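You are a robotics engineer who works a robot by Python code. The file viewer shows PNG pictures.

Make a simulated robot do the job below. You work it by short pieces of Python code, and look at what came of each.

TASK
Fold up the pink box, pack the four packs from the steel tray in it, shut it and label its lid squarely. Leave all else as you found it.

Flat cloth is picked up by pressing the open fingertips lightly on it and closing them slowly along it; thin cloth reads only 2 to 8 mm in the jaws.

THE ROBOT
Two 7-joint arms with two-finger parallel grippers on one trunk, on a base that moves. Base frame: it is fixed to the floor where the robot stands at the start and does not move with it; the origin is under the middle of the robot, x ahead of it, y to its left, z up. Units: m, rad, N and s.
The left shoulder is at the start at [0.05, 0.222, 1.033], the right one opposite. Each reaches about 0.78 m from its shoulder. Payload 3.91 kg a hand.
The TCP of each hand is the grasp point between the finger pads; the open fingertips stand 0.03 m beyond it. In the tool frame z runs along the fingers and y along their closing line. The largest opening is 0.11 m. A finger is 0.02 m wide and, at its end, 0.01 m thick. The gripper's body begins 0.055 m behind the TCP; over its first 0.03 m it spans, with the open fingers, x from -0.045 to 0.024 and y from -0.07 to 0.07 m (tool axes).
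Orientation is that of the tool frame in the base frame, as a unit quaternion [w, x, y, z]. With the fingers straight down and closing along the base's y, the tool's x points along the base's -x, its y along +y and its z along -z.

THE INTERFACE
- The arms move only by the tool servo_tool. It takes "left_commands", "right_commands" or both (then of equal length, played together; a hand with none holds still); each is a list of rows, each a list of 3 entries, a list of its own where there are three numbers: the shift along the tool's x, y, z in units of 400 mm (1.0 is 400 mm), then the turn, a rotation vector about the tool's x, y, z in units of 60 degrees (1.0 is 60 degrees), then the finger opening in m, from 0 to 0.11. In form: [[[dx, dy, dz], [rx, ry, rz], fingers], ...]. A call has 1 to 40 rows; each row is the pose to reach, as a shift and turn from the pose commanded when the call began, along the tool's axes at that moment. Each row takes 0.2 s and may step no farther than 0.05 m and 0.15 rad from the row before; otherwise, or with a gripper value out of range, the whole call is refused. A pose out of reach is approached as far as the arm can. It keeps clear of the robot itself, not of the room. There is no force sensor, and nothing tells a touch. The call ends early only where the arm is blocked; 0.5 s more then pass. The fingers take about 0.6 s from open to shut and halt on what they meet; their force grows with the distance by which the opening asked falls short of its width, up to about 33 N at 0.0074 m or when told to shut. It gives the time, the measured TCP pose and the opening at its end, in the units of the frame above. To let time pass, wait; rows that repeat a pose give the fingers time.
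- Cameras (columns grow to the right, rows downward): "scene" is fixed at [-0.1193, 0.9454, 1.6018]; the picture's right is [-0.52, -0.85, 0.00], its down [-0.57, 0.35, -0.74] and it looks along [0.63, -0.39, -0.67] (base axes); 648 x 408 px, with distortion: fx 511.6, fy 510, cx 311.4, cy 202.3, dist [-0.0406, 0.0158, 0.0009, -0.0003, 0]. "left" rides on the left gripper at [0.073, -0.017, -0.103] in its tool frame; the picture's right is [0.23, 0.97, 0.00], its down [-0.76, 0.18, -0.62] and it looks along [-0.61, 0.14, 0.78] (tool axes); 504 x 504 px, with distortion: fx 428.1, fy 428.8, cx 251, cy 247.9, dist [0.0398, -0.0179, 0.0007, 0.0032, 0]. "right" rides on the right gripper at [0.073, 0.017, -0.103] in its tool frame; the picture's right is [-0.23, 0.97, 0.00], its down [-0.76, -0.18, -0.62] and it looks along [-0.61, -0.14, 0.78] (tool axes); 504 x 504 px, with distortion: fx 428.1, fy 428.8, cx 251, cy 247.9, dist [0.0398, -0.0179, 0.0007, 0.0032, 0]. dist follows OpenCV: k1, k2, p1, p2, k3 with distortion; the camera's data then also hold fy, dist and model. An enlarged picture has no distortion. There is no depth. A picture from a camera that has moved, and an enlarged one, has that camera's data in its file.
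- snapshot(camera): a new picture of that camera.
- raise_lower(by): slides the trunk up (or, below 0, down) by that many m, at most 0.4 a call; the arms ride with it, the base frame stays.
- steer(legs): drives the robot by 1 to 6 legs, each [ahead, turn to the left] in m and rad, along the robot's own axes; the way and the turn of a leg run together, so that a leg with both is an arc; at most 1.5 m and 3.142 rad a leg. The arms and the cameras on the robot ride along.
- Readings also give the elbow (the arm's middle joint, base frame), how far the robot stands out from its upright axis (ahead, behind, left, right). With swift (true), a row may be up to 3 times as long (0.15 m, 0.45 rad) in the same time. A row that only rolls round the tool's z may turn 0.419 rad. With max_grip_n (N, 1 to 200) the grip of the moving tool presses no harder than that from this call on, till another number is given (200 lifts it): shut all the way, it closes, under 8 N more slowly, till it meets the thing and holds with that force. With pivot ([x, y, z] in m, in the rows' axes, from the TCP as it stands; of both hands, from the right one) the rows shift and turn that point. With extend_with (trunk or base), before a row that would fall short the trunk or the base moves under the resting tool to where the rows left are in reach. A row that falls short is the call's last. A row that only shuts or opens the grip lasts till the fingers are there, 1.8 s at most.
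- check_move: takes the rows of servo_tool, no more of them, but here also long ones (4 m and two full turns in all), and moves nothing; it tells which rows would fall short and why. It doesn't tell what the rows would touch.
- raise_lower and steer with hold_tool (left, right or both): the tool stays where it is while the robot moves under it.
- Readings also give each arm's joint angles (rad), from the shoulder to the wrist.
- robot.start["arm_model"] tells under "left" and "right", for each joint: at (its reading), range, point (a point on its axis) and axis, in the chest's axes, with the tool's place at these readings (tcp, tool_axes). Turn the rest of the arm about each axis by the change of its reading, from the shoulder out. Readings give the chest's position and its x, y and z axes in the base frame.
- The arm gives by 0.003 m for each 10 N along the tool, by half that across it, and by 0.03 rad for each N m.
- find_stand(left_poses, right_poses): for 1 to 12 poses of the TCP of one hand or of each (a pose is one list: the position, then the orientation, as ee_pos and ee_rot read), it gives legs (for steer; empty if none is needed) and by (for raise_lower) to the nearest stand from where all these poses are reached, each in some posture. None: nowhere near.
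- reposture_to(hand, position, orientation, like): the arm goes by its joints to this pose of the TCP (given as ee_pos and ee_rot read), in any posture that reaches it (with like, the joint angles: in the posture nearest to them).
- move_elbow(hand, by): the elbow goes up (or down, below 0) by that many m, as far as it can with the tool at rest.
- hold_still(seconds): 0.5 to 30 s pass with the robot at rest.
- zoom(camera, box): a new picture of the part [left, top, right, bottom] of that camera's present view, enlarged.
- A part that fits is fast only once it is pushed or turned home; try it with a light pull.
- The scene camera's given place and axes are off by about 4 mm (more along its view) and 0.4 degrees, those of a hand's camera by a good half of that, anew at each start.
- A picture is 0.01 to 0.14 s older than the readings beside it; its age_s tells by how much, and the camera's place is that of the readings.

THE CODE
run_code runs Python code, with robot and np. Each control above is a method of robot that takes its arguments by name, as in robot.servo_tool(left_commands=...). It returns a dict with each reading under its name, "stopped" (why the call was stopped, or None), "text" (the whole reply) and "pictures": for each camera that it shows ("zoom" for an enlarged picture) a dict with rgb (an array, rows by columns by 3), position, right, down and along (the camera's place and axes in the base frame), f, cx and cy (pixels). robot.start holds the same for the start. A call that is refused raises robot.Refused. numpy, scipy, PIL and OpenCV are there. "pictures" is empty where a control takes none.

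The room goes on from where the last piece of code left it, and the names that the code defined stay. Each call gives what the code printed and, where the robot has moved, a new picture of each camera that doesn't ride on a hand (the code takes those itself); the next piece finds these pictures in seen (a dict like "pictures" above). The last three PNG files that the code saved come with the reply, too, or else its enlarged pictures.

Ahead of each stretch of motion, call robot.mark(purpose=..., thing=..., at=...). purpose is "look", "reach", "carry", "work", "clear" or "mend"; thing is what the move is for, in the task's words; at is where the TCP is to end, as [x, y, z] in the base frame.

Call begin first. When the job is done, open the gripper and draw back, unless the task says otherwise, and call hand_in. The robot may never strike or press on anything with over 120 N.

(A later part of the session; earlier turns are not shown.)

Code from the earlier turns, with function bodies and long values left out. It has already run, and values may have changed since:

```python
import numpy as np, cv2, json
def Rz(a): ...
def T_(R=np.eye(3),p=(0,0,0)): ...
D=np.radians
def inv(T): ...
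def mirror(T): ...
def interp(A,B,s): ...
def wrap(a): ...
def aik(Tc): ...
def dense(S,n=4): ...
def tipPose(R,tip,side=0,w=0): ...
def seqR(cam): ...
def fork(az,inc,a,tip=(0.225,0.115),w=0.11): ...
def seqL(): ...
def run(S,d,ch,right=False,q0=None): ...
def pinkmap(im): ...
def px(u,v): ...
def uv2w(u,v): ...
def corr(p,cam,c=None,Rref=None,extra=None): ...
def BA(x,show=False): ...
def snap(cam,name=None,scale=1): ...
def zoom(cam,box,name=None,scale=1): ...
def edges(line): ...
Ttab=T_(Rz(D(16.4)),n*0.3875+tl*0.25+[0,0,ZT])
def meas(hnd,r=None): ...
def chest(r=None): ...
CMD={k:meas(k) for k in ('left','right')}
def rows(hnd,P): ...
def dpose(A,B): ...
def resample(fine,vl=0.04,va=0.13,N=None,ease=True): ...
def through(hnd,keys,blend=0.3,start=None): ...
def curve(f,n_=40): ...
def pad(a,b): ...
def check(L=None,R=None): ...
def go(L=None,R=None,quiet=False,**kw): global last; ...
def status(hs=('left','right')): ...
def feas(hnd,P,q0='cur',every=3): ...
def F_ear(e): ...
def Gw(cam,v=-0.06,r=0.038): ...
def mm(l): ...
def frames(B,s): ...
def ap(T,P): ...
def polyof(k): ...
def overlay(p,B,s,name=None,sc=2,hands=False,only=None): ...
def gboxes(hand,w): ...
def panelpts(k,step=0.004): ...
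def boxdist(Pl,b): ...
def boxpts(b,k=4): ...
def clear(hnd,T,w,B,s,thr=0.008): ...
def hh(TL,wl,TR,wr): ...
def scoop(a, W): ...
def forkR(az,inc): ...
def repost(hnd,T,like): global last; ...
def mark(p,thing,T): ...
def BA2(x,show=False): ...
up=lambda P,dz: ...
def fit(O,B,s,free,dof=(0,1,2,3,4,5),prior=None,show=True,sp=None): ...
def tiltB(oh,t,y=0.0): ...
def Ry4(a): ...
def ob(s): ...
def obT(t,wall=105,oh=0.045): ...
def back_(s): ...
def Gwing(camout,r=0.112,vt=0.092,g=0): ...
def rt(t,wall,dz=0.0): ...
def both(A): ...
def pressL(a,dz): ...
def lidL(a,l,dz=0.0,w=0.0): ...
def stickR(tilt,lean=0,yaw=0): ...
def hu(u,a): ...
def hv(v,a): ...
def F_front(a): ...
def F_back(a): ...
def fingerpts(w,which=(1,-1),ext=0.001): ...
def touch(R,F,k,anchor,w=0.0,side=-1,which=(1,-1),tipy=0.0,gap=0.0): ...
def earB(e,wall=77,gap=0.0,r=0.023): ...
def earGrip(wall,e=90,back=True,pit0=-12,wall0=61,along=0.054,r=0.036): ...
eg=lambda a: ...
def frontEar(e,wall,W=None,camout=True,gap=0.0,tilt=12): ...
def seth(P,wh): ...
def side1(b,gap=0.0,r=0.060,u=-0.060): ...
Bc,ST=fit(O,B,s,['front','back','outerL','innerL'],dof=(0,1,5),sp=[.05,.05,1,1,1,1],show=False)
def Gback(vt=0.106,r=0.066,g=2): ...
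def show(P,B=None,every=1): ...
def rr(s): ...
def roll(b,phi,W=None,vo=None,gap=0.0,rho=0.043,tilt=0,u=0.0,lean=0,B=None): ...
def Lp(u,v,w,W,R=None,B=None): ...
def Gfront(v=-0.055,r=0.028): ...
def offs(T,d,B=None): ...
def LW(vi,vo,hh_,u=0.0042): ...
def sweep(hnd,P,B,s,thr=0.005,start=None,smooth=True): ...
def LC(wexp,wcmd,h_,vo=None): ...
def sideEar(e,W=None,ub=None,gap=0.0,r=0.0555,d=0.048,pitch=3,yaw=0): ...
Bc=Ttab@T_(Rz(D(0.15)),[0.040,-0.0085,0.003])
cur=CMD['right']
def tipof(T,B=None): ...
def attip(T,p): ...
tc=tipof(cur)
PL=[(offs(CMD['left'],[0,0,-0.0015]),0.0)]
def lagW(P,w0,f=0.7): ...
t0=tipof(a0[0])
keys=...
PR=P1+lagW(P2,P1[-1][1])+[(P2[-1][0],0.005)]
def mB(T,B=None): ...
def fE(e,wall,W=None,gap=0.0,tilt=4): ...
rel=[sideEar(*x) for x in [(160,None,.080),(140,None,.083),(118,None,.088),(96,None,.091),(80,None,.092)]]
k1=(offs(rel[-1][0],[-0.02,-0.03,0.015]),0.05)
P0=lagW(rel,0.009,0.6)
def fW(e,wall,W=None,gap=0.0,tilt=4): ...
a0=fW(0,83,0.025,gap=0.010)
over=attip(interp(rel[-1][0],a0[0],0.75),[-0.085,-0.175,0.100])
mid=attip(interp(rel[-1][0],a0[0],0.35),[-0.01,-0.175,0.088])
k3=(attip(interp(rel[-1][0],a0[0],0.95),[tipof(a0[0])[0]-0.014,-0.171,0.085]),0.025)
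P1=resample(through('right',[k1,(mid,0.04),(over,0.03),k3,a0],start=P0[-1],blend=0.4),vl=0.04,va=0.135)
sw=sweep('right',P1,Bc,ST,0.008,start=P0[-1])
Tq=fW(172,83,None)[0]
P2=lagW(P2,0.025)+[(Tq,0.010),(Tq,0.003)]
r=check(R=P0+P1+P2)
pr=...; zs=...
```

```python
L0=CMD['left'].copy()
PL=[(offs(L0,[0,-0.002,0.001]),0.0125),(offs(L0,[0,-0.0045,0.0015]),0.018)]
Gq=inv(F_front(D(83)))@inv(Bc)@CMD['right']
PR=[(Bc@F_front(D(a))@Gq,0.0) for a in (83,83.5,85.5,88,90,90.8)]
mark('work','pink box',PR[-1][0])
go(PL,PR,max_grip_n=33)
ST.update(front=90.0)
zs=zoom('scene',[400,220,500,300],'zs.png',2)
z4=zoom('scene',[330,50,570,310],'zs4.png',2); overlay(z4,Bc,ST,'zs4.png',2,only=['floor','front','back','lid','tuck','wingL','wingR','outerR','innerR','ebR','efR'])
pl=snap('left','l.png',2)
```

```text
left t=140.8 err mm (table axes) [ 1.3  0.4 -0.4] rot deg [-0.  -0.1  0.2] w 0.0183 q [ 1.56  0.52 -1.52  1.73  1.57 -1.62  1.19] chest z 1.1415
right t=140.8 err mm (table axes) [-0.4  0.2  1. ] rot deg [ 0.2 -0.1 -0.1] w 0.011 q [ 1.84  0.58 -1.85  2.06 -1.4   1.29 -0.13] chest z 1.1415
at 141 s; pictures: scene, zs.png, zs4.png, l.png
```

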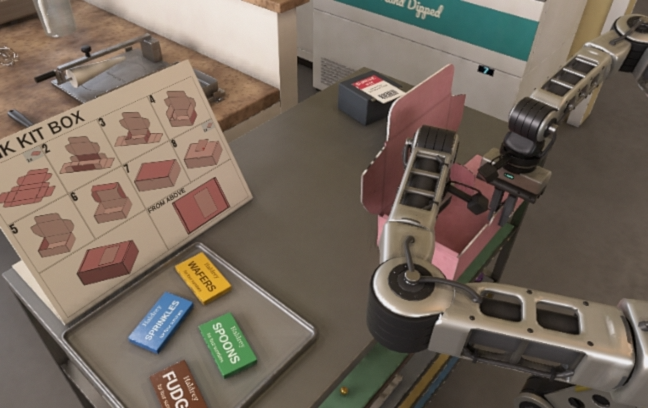

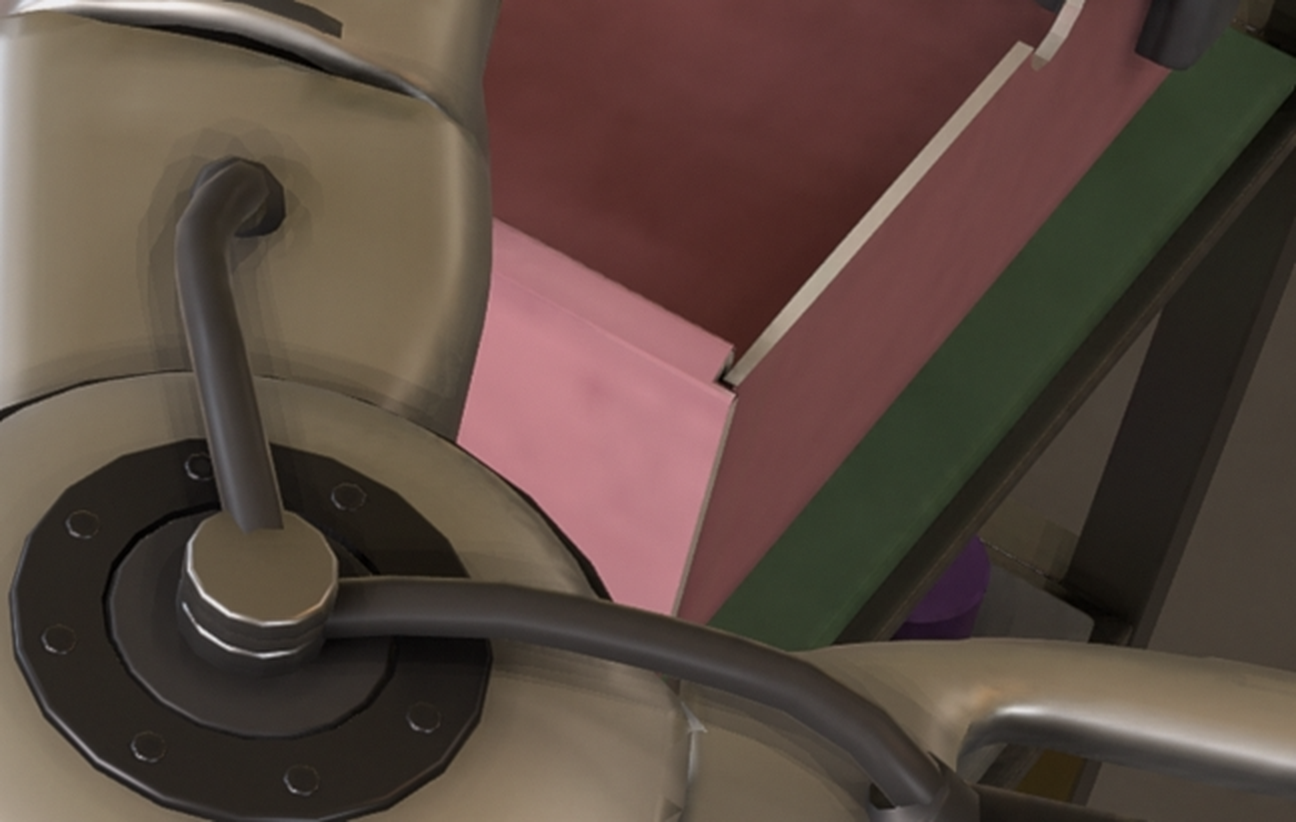

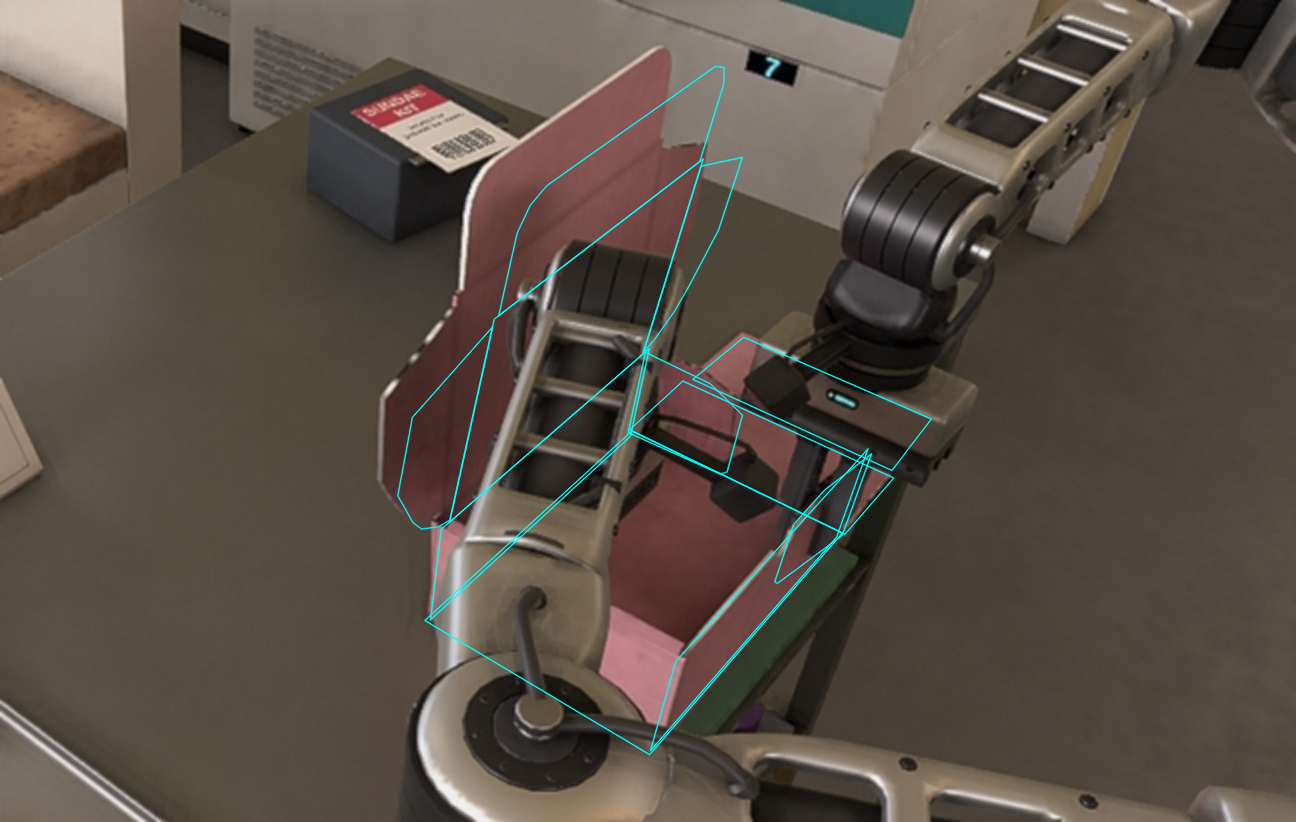

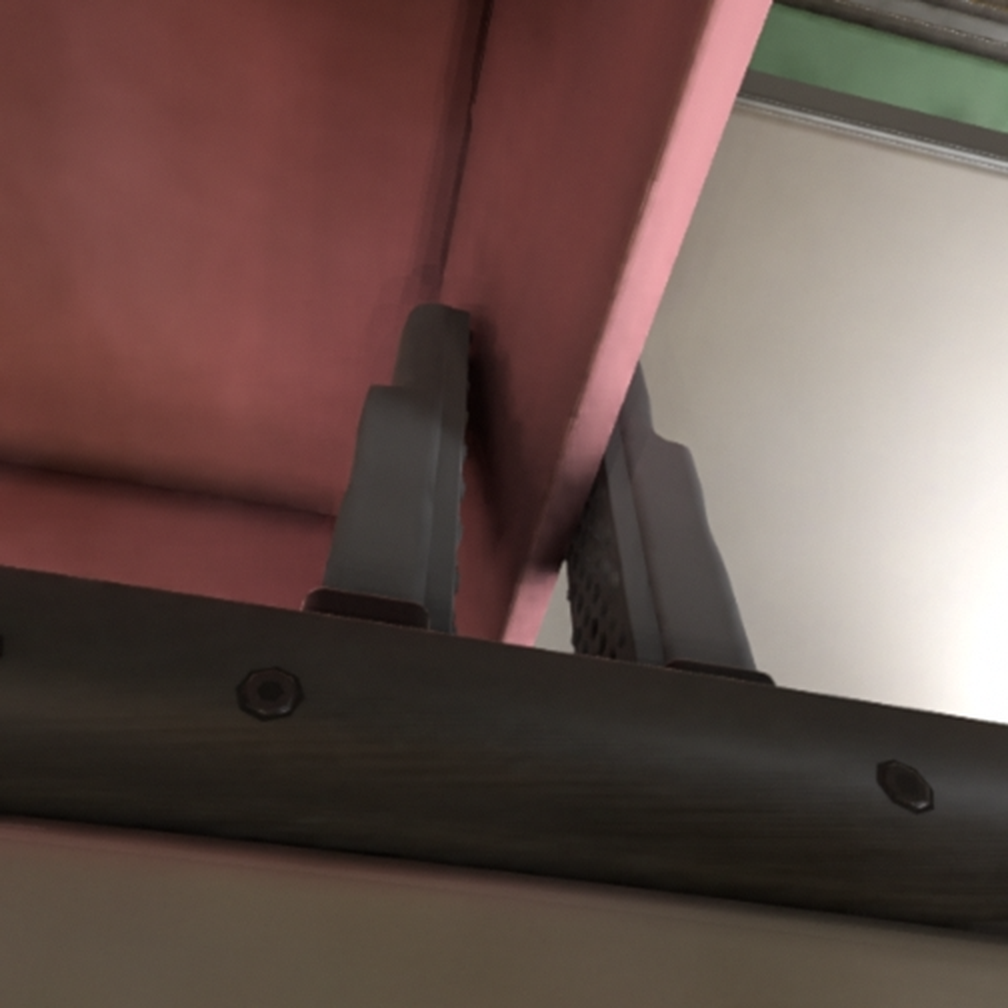

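```python
ST.update(back=83.0)
L1=offs(L0,[0,-0.001,0.002])
PL=[(offs(L0,[0,-0.003,0.002]),0.014),(L1,0.008),(L1,0.0)]+[(offs(L1,[0,0,-d]),0.0) for d in (0.003,0.007,0.011,0.014)]
mark('work','pink box',PL[-1][0])
r=go(L=PL); status(['right']); print(r['text'][:600])
zs=zoom('scene',[400,220,500,300],'zs.png',2)
z3=zoom('scene',[360,185,440,260],'zs3.png',2)
pl=snap('left','l.png',2)
```

```text
left t=142.7 err mm (table axes) [ 0.5  1.  12.9] rot deg [ 0.2 -0.5  0.4] w 0.008 q [ 1.55  0.54 -1.51  1.74  1.56 -1.62  1.19] chest z 1.1414
right t=142.7 err mm (table axes) [-0.5  0.   0.5] rot deg [-0.1 -0.3 -0.2] w 0.011 q [ 1.84  0.58 -1.85  2.05 -1.4   1.29 -0.13] chest z 1.1414
time: 142.7
left_ee_pos: [0.3145, 0.4596, 0.9642]
left_ee_rot: [0.004, -0.146, 0.989, 0.002]
left_grip_width: 0.008
left_joint angles: [1.553, 0.536, -1.513, 1.742, 1.557, -1.618, 1.189]
left_elbow: [0.1196, 0.6741, 1.1396]
right_ee_pos: [0.2925, 0.2674, 0.9597]
right_ee_rot: [-0.03, 0.599, 0.8, 0.017]
right_grip_width: 0.011
right_joint angles: [1.845, 0.581, -1.85, 2.054, -1.405, 1.288, -0.127]
right_elbow: [0.3238, -0.0252, 1.2053]
left joints allow a turn about the tool's z of: [4.189, -1.745]
trunk travel left (down, up): [-0.384, 0.099]
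robot x, y, heading: [-0.0723, 0.2368, 0.306]
stand
at 143 s; pictures: scene, zs.png, zs3.png, l.png
```

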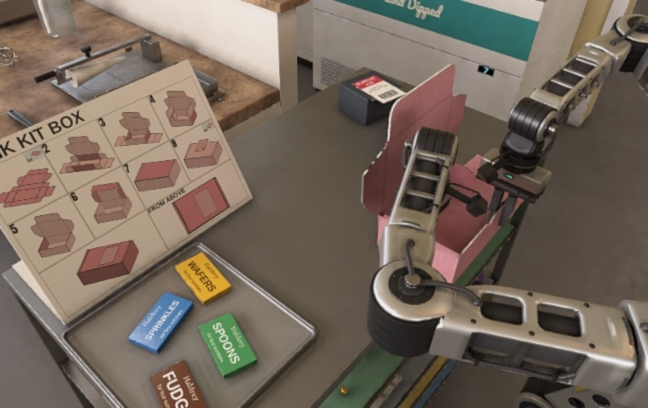

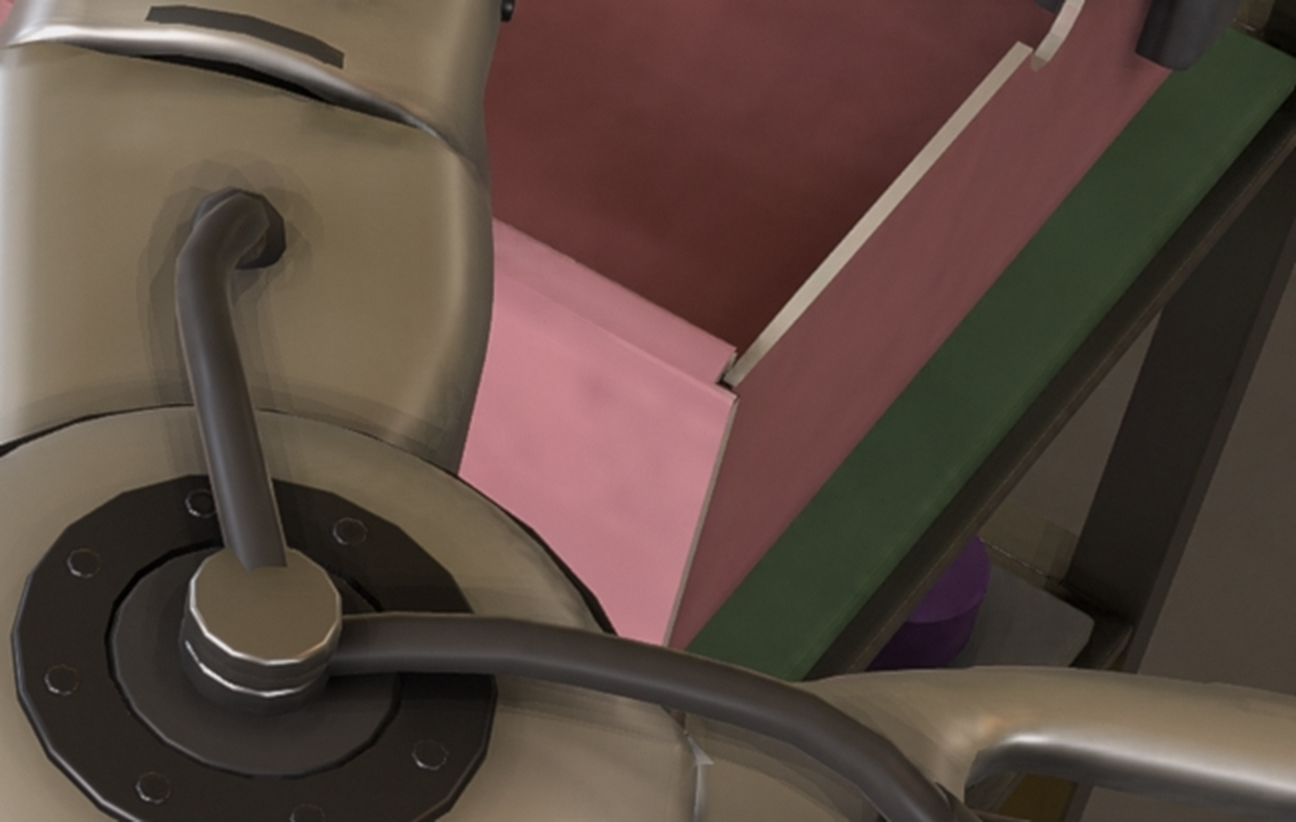

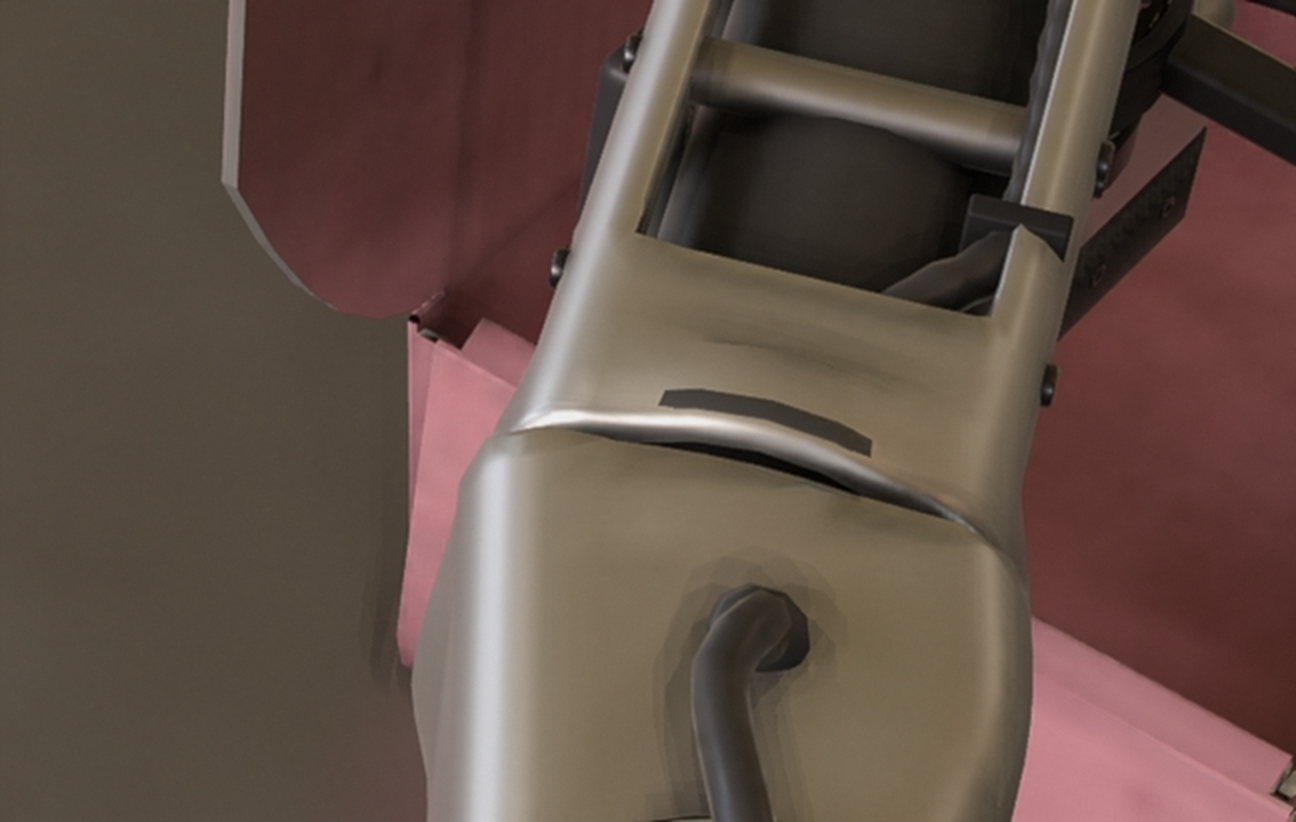

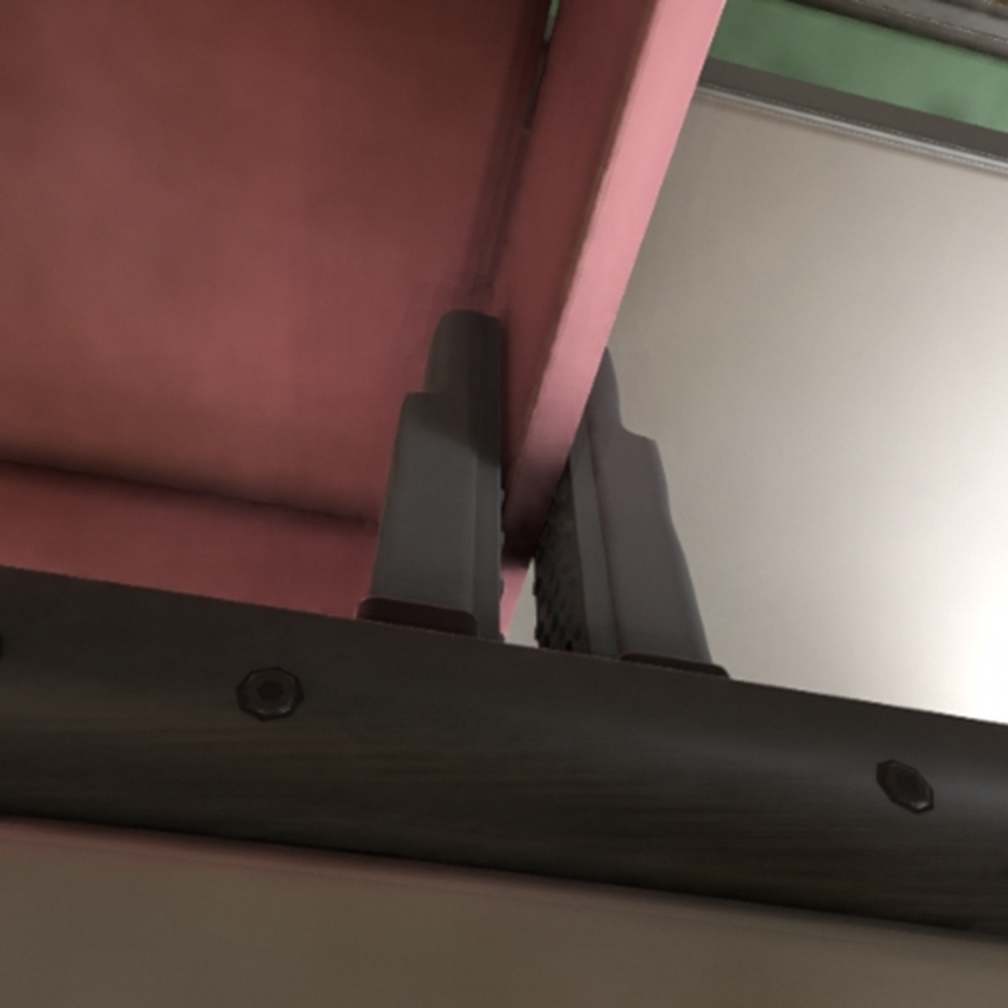

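```python
Bc=Ttab@T_(Rz(D(0.0)),[0.0395,-0.0098,0.003]); ST.update(rimL=50.0,innerL=129.0,outerL=91.0,ebR=86.0)
vc=tipof(CMD['left'])[1]; print(tipof(CMD['left'])*1000, tipof(meas('left'))*1000)
def palm(lean,uc,hr,v,side=1,B=None):
    """hand leaning toward the robot, the rail's front edge at (uc,hr)"""
    B=Bc if B is None else B
    R=B[:3,:3]@stickR(0,lean)
    return T_(R,ap(B,[uc,v,hr])[0]-R@np.array([0.024,0,-0.055]))
Tp=palm(36,-0.028,0.083,vc)
print(tipof(Tp)*1000)
st=(offs(CMD['left'],[0,0,0.013]),0.0)
Lm=(offs(st[0],[0,-0.002,0]),0.013)
P1=[(offs(CMD['left'],[0,0,0.007]),0.0),st,Lm]+resample([Lm,(offs(Tp,[0,-0.002,0]),0.013)],va=0.12)
for T,w in P1: print(tipof(T).round(3),[c for c in clear('left',T,w,Bc,ST,0.01) if not c.startswith(('tip','fing')) or 'floor' in c or 'back' in c],'%.0f'%(hh(T,w,meas('right'),0.011)*1000))
T2=palm(36,-0.028,0.062,vc); print([c for c in clear('left',offs(T2,[0,0,0.011]),0.01,Bc,ST,0.012) if not c.startswith(('tip','fing')) or 'floor' in c])
check(L=P1+[(T2,0.009)])
```

```text
[  3.5746 111.5503  20.5   ] [  4.2871 112.6665  33.4012]
[ 41.3782 111.5503  28.3404]
[0.004 0.112 0.028] [] 27
[0.004 0.112 0.034] [] 27
[0.004 0.11  0.034] [] 26
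[0.007 0.11  0.033] [] 24
[0.013 0.11  0.031] [] 22
[0.02 0.11 0.03] [] 22
[0.026 0.11  0.029] [] 23
[0.032 0.11  0.029] [] 24
[0.038 0.11  0.028] ['rail/rimL 10', 'rail/innerL 10'] 25
[0.041 0.11  0.028] ['rail/rimL 6', 'rail/innerL 6'] 26
['rail/efL 5', 'rail/outerL 0', 'rail/rimL -3', 'rail/innerL -3']
every row is in reach
at 143 s; pictures: scene
```

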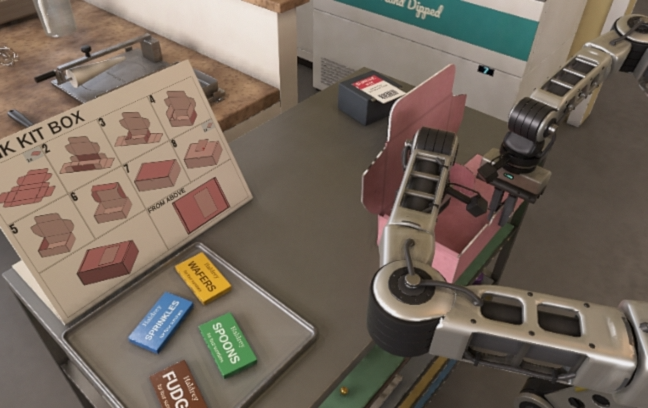

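```python
vc=0.112
Tp=palm(36,-0.028,0.083,vc)
P2=[(palm(36,-0.028,0.081,vc),0.007),(palm(36,-0.028,0.077,vc),0.0)]+[(palm(36,-0.028,h_,vc),0.0) for h_ in (0.072,0.067,0.063)]
mark('work','pink box',P2[-1][0])
go(L=P1,quiet=True)
r=go(L=P2,max_grip_n=11); status(['right']); print([l for l in r['text'].split('\n') if 'click' in l.lower() or 'heard' in l.lower()], list(r.keys()))
print((ap(inv(Bc)@meas('left'),[[0.024,0,-0.055],[0.01,0,0.03]])*1000).round(1))
zs=zoom('scene',[380,190,500,300],'zs.png',2)
z4=zoom('scene',[330,50,570,310],'zs4.png',2); overlay(z4,Bc,ST,'zs4.png',2,only=['floor','front','back','lid','tuck','wingL','wingR','outerR','innerR','ebR','efR'])
pl=snap('left','l.png',2)
```

```text
left t=146.6 err mm (table axes) [ 0.1 -0.8 13.2] rot deg [-0.1 -0.1  0.1] w 0.0091 q [ 1.51  0.63 -1.66  2.11  0.83 -1.44  1.53] chest z 1.143
right t=146.6 err mm (table axes) [-0.1  0.8  0.1] rot deg [-0.1 -0.7 -0.5] w 0.0111 q [ 1.85  0.58 -1.85  2.06 -1.41  1.29 -0.12] chest z 1.143
[] ['stopped', 'text', 'time', 'left_ee_pos', 'left_ee_rot', 'left_grip_width', 'left_joint angles', 'left_elbow', 'right_ee_pos', 'right_ee_rot', 'right_grip_width', 'right_joint angles', 'right_elbow', "left joints allow a turn about the tool's z of", 'trunk travel left (down, up)', 'robot x, y, heading', 'stands out', 'chest position', 'chest axes', 'pictures']
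[[-28.  111.1  76.1]
 [ 33.5 111.2  15.7]]
at 147 s; pictures: scene, zs.png, zs4.png, l.png
```

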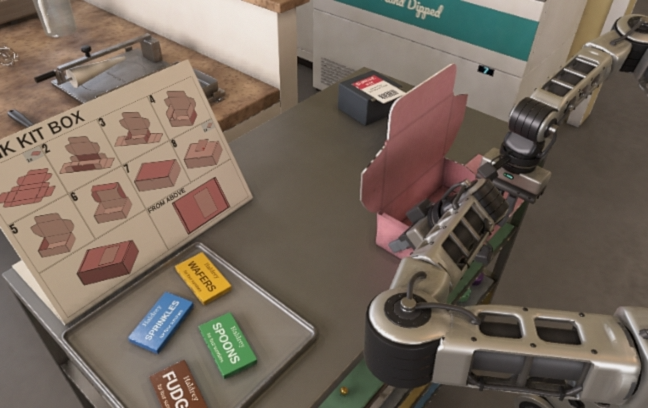

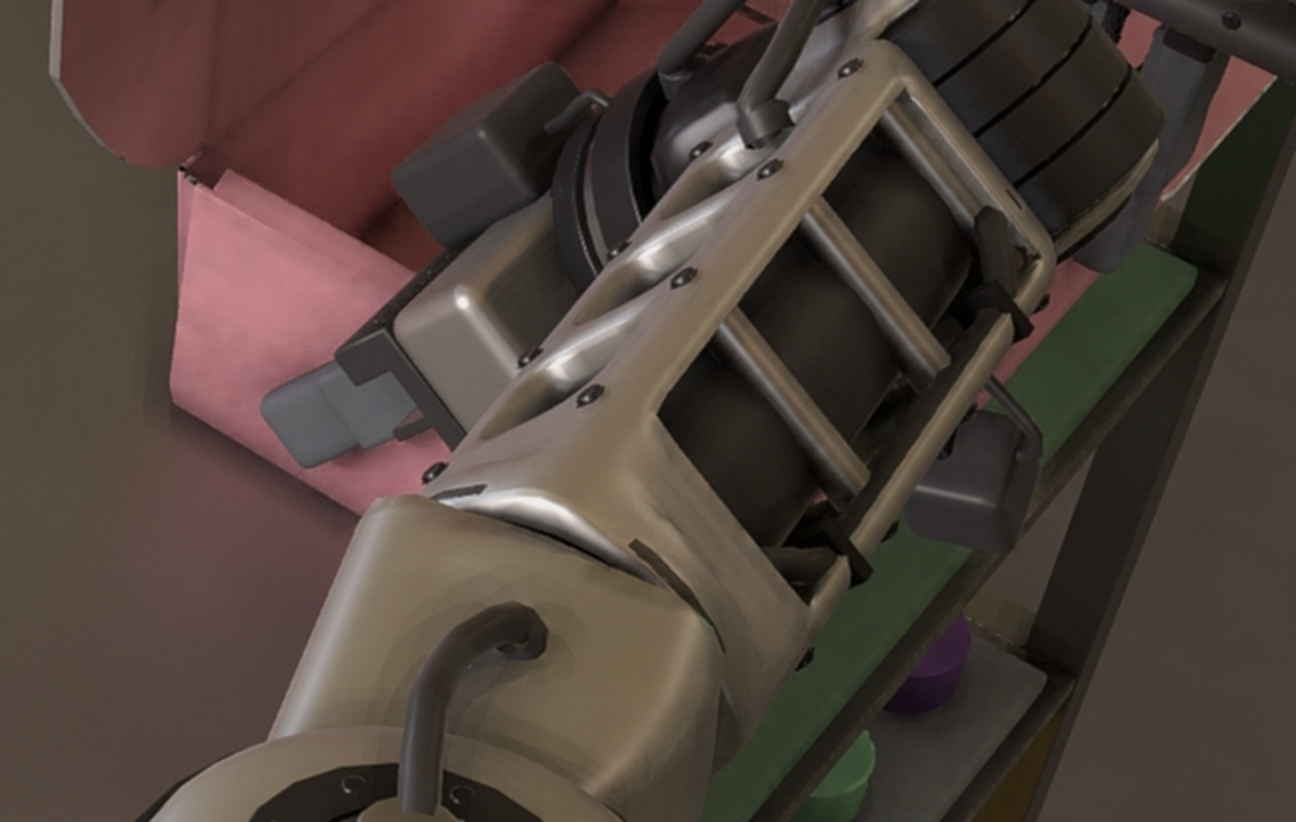

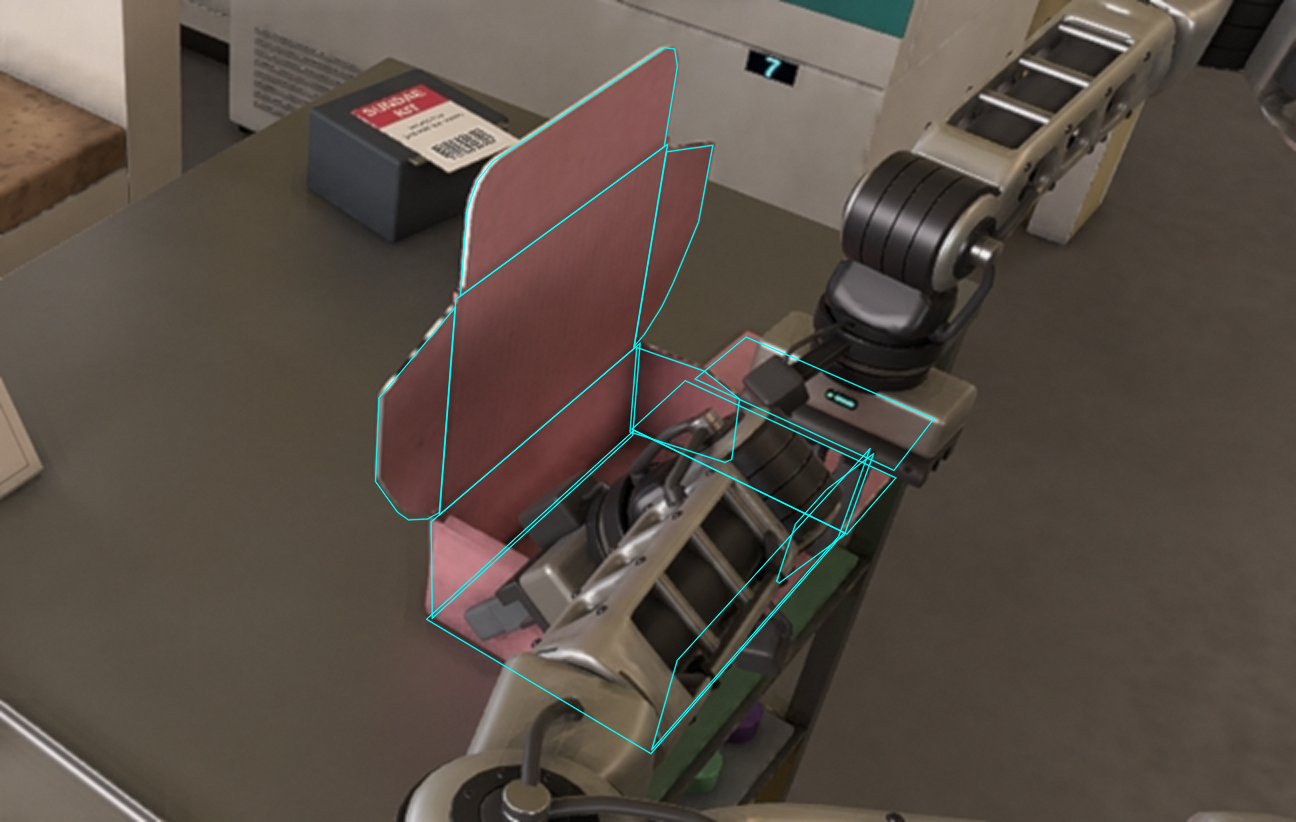

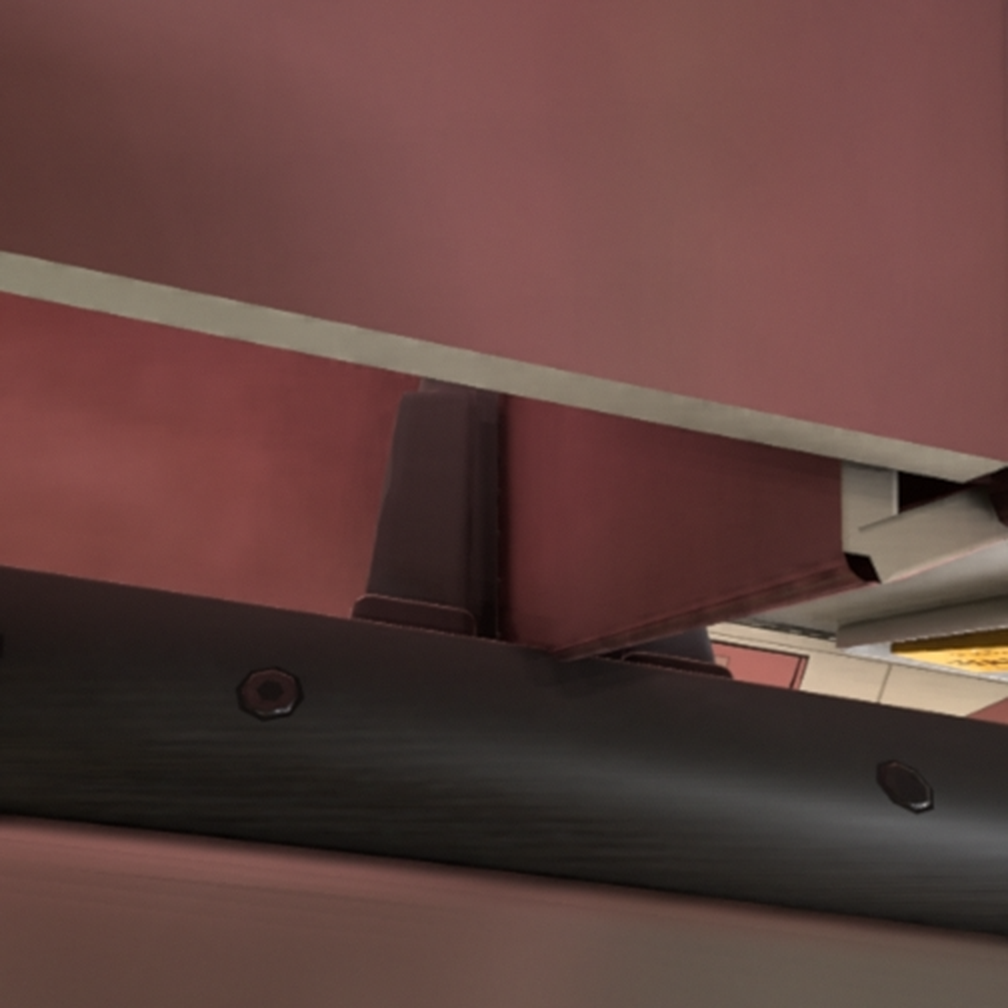

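```python
Sx=dict(ST,efR=86,ebR=86,rimL=58,innerL=121)
Bf=Bc.copy()
# release of the front ear, relative to the present pinch
dF=CMD['right']@inv(fW(172,90.8,None)[0])
rel=[]
for e,ex in [(160,0.001),(140,0.004),(118,0.008),(96,0.012),(80,0.014)]:
    T,w=fW(e,90,None); rel.append((offs(dF@T,[-ex/2,0,0]),w+ex))
P0=lagW(rel,0.011,0.6)
def sE(e,wall,W=None,ub=None,gap=0.0):
    b=ST['back']; ST['back']=90.0; T,w=sideEar(e,W,ub,gap); ST['back']=b
    return (Bc@F_back(D(wall))@inv(F_back(D(90)))@inv(Bc)@T,w)
a0=sE(80,83,0.062,gap=0.006)
print(tipof(rel[-1][0]),tipof(a0[0]))
k1=(offs(rel[-1][0],[0.004,-0.022,0.012]),0.06)
k2=(attip(interp(rel[-1][0],a0[0],0.45),[0.0,-0.185,0.062]),0.06)
k3=(attip(interp(rel[-1][0],a0[0],0.9),[0.062,-0.165,0.062]),0.062)
P1=resample(through('right',[k1,k2,k3,a0],start=P0[-1],blend=0.4),vl=0.04,va=0.135)
print(sweep('right',P1,Bc,Sx,0.008,start=P0[-1])); show(P1)
P2=[sE(e,83,W,ub) for e,W,ub in [(98,None,.089),(116,None,.084),(130,None,.0815),(143,None,.080),(155,None,.0795),(166,None,.079)]]
Tq=sE(172,83,None,.0785)[0]
P2=lagW(P2,0.062)+[(Tq,0.010),(Tq,0.0)]
print(['%.0f'%(hh(meas('left'),0.01,T,w)*1000) for T,w in P0+P1+P2][::3])
r=check(R=P0+P1+P2)
```

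```text
[-0.061  -0.1359  0.0285] [ 0.0739 -0.1337  0.0548]
{}
0 [ -58. -152.   37.] z [-0.    0.08 -1.  ] x [-0.    1.    0.08] w 0.061
1 [ -46. -162.   43.] z [-0.01  0.2  -0.98] x [0.01 0.98 0.2 ] w 0.060
2 [ -35. -168.   48.] z [-0.01  0.32 -0.95] x [0.02 0.95 0.32] w 0.060
3 [ -24. -173.   52.] z [-0.02  0.44 -0.9 ] x [0.03 0.9  0.44] w 0.060
4 [ -13. -177.   56.] z [-0.02  0.55 -0.84] x [0.04 0.84 0.54] w 0.060
5 [  -1. -179.   59.] z [-0.03  0.65 -0.76] x [0.05 0.76 0.64] w 0.060
6 [  10. -179.   60.] z [-0.03  0.74 -0.68] x [0.06 0.68 0.73] w 0.060
7 [  22. -176.   61.] z [-0.03  0.82 -0.58] x [0.07 0.58 0.81] w 0.061
8 [  34. -173.   61.] z [-0.02  0.88 -0.47] x [0.09 0.47 0.88] w 0.061
9 [  46. -169.   61.] z [-0.02  0.93 -0.36] x [0.1  0.36 0.93] w 0.061
10 [  58. -163.   61.] z [-0.02  0.97 -0.24] x [0.11 0.24 0.97] w 0.062
11 [  69. -147.   58.] z [-0.01  0.99 -0.11] x [0.12 0.11 0.99] w 0.062
12 [  74. -134.   55.] z [-0.01  1.   -0.05] x [0.12 0.05 0.99] w 0.062
['33', '83', '147', '218', '219', '211', '166', '139', '136']
every row is in reach
at 147 s; pictures: scene
```

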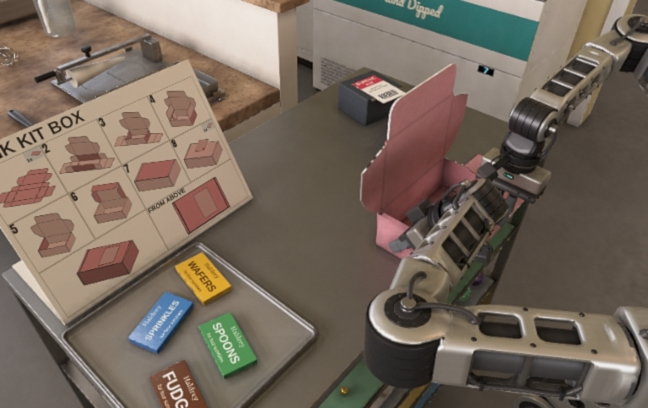

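```python
mark('mend','pink box',P2[-1][0])
go([(CMD['left'],0.0)],P0+P1,max_grip_n=18)
ST.update(efR=86.0,ebR=86.0,rimL=58.0,innerL=121.0)
z4=zoom('scene',[330,50,570,310],'zs4.png',2); overlay(z4,Bc,ST,'zs4.png',2,only=['floor','front','back','lid','tuck','wingL','wingR','outerR','innerR','ebR','efR'])
pr=snap('right','r.png',2); overlay(pr,Bc,ST,'r.png',2,only=['floor','front','back','efR','ebR','innerL'])
pl=snap('left','l.png',2)
```

```text
left t=151.1 err mm (table axes) [ 0.1 -1.  12.7] rot deg [-0.2  0.1  0.1] w 0.0087 q [ 1.51  0.63 -1.66  2.1   0.84 -1.44  1.53] chest z 1.1433
right t=151.1 err mm (table axes) [-2.   2.4  1.2] rot deg [ 0.1 -0.3 -0. ] w 0.0612 q [ 1.16  0.9  -1.5   1.22 -0.09  1.22 -1.78] chest z 1.1433
at 151 s; pictures: scene, zs4.png, r.png, l.png
```

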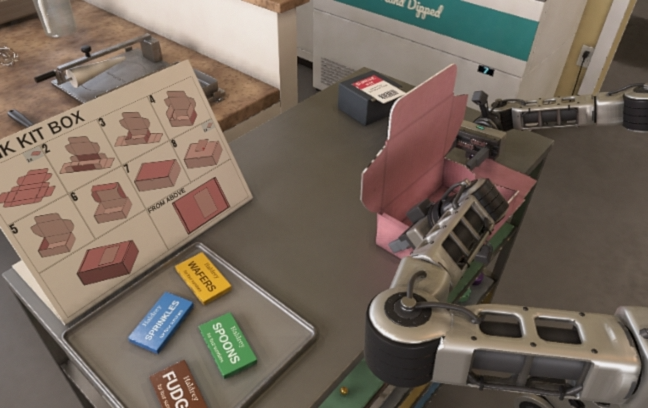

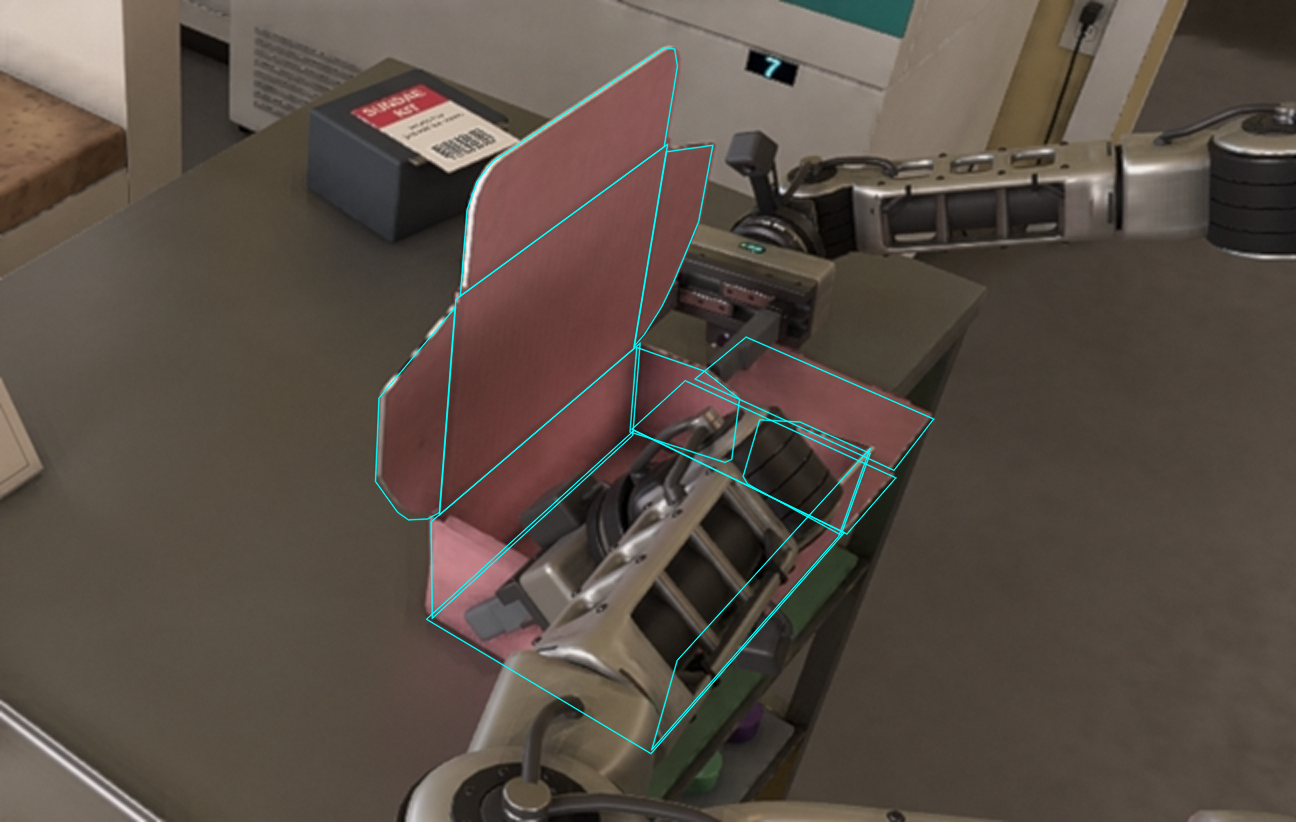

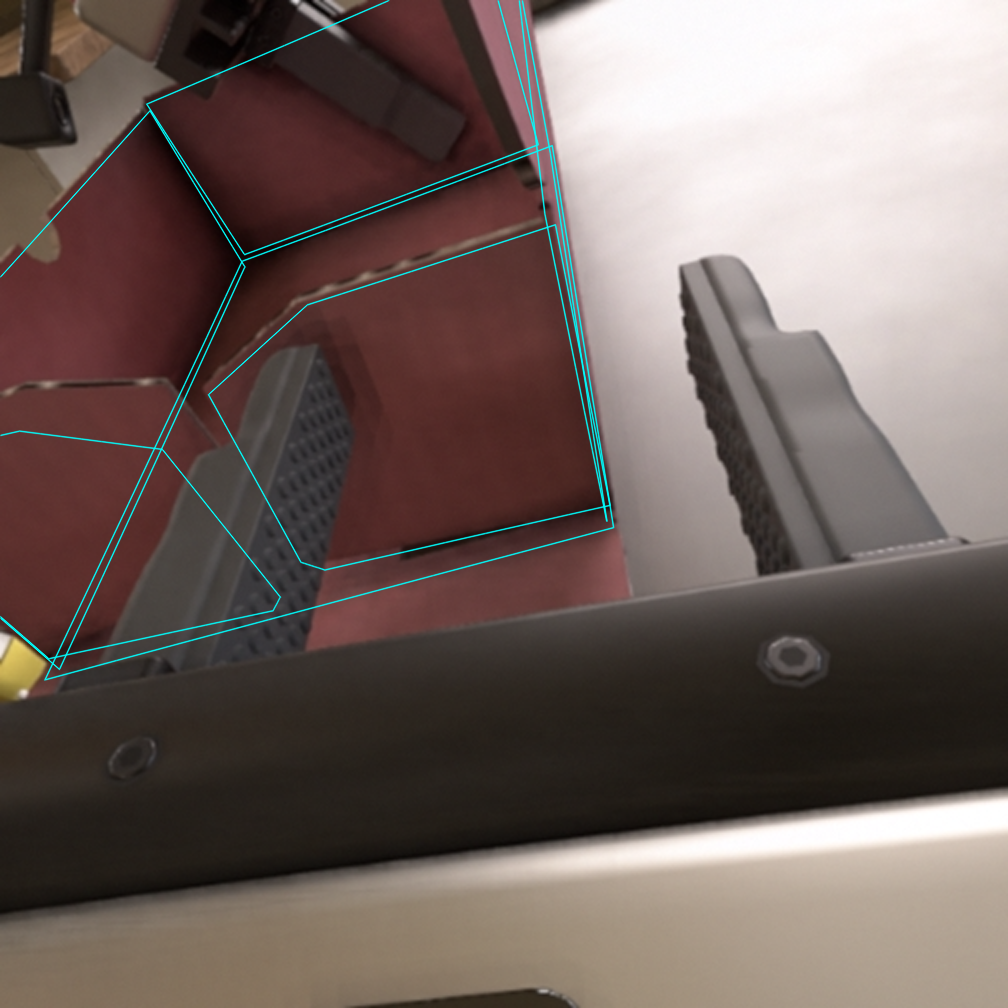

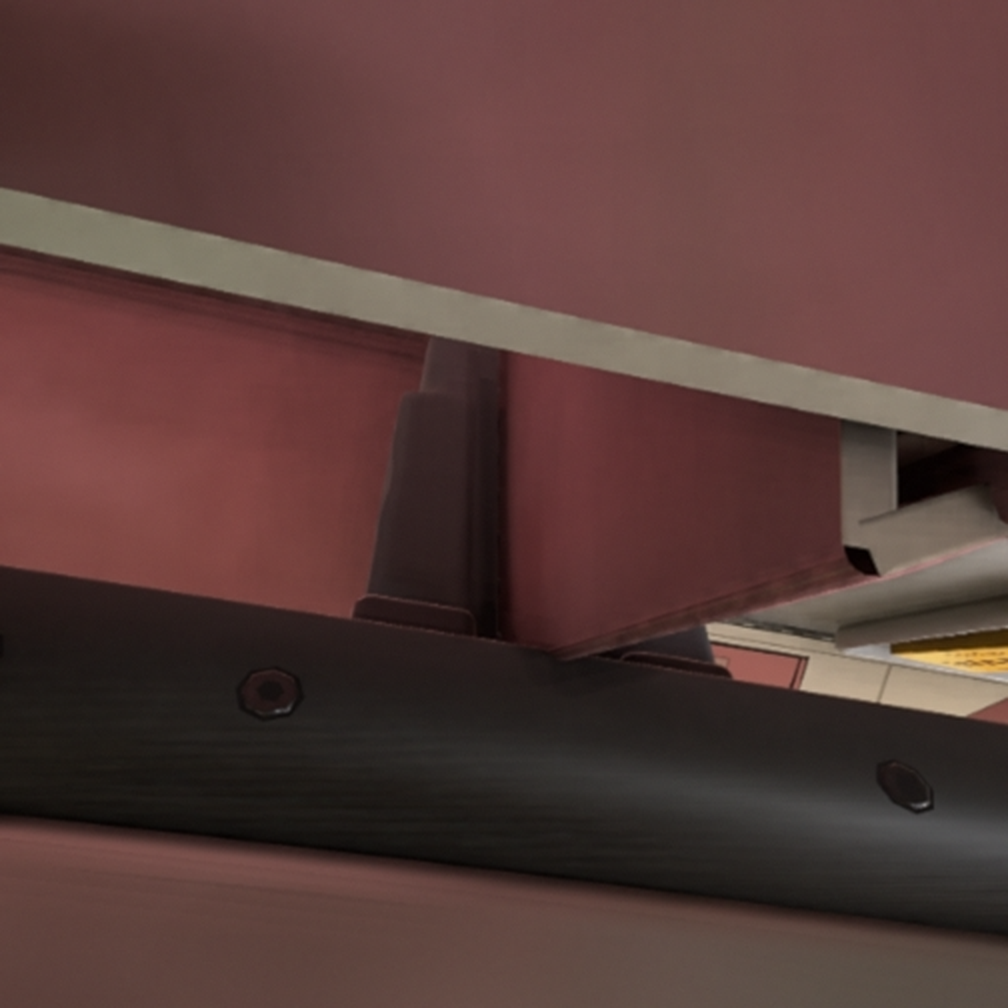

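```python
go(R=P2,max_grip_n=33,quiet=True)
Gq=inv(F_back(D(83)))@inv(Bc)@CMD['right']
PR=[(Bc@F_back(D(a))@Gq,0.0) for a in (83.5,85,87,89,90.5,90.5,90.5,90.5,90.5,90.5)]
PL=[(palm(36,-0.028,h_,vc),w_) for h_,w_ in [(0.068,0.0065),(0.072,0.0065),(0.073,0.0065),(0.073,0.0065),(0.072,0.0065),(0.069,0.0065),(0.065,0.0065),(0.062,0.0065),(0.060,0.0065),(0.060,0.0065)]]
mark('work','pink box',PL[-1][0])
r=go(PL,PR); print(r['text'][-400:])
print((ap(inv(Bc)@meas('left'),[[0.024,0,-0.055],[0.01,0,0.03]])*1000).round(1))
ST.update(back=90.0,front=87.0,efR=100.0,ebR=171.0)
z4=zoom('scene',[330,50,570,310],'zs4.png',2); overlay(z4,Bc,ST,'zs4.png',2,only=['floor','front','back','lid','tuck','wingL','wingR','outerR','innerR','ebR','efR'])
zs=zoom('scene',[365,205,425,255],'zs.png',2)
pl=snap('left','l.png',2)
```

```text
left t=155.8 err mm (table axes) [ 0.1 -1.4 13. ] rot deg [-0.5  0.3 -0.2] w 0.0095 q [ 1.5   0.63 -1.65  2.1   0.84 -1.43  1.52] chest z 1.143
right t=155.8 err mm (table axes) [-0.4 -0.2  2.2] rot deg [ 0.1 -0.4  0.2] w 0.0087 q [ 1.14  0.81 -1.48  1.3  -0.12  1.05 -1.89] chest z 1.143
1.0536]
left joints allow a turn about the tool's z of: [5.061, -2.618]
right joints allow a turn about the tool's z of: [5.411, -1.396]
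trunk travel left (down, up): [-0.384, 0.099]
robot x, y, heading: [-0.0723, 0.2368, 0.306]
stands out: [0.557, 0.293, 0.441, 0.487]
chest position: [-0.0738, 0.2358, 1.143]
chest axes: [[0.9529, 0.3033, 0.0021], [-0.3033, 0.9529, 0.0001], [-0.002, -0.0007, 1.0]]
[[-27.7 111.1  73.3]
 [ 33.3 110.3  12.4]]
at 156 s; pictures: scene, zs4.png, zs.png, l.png
```

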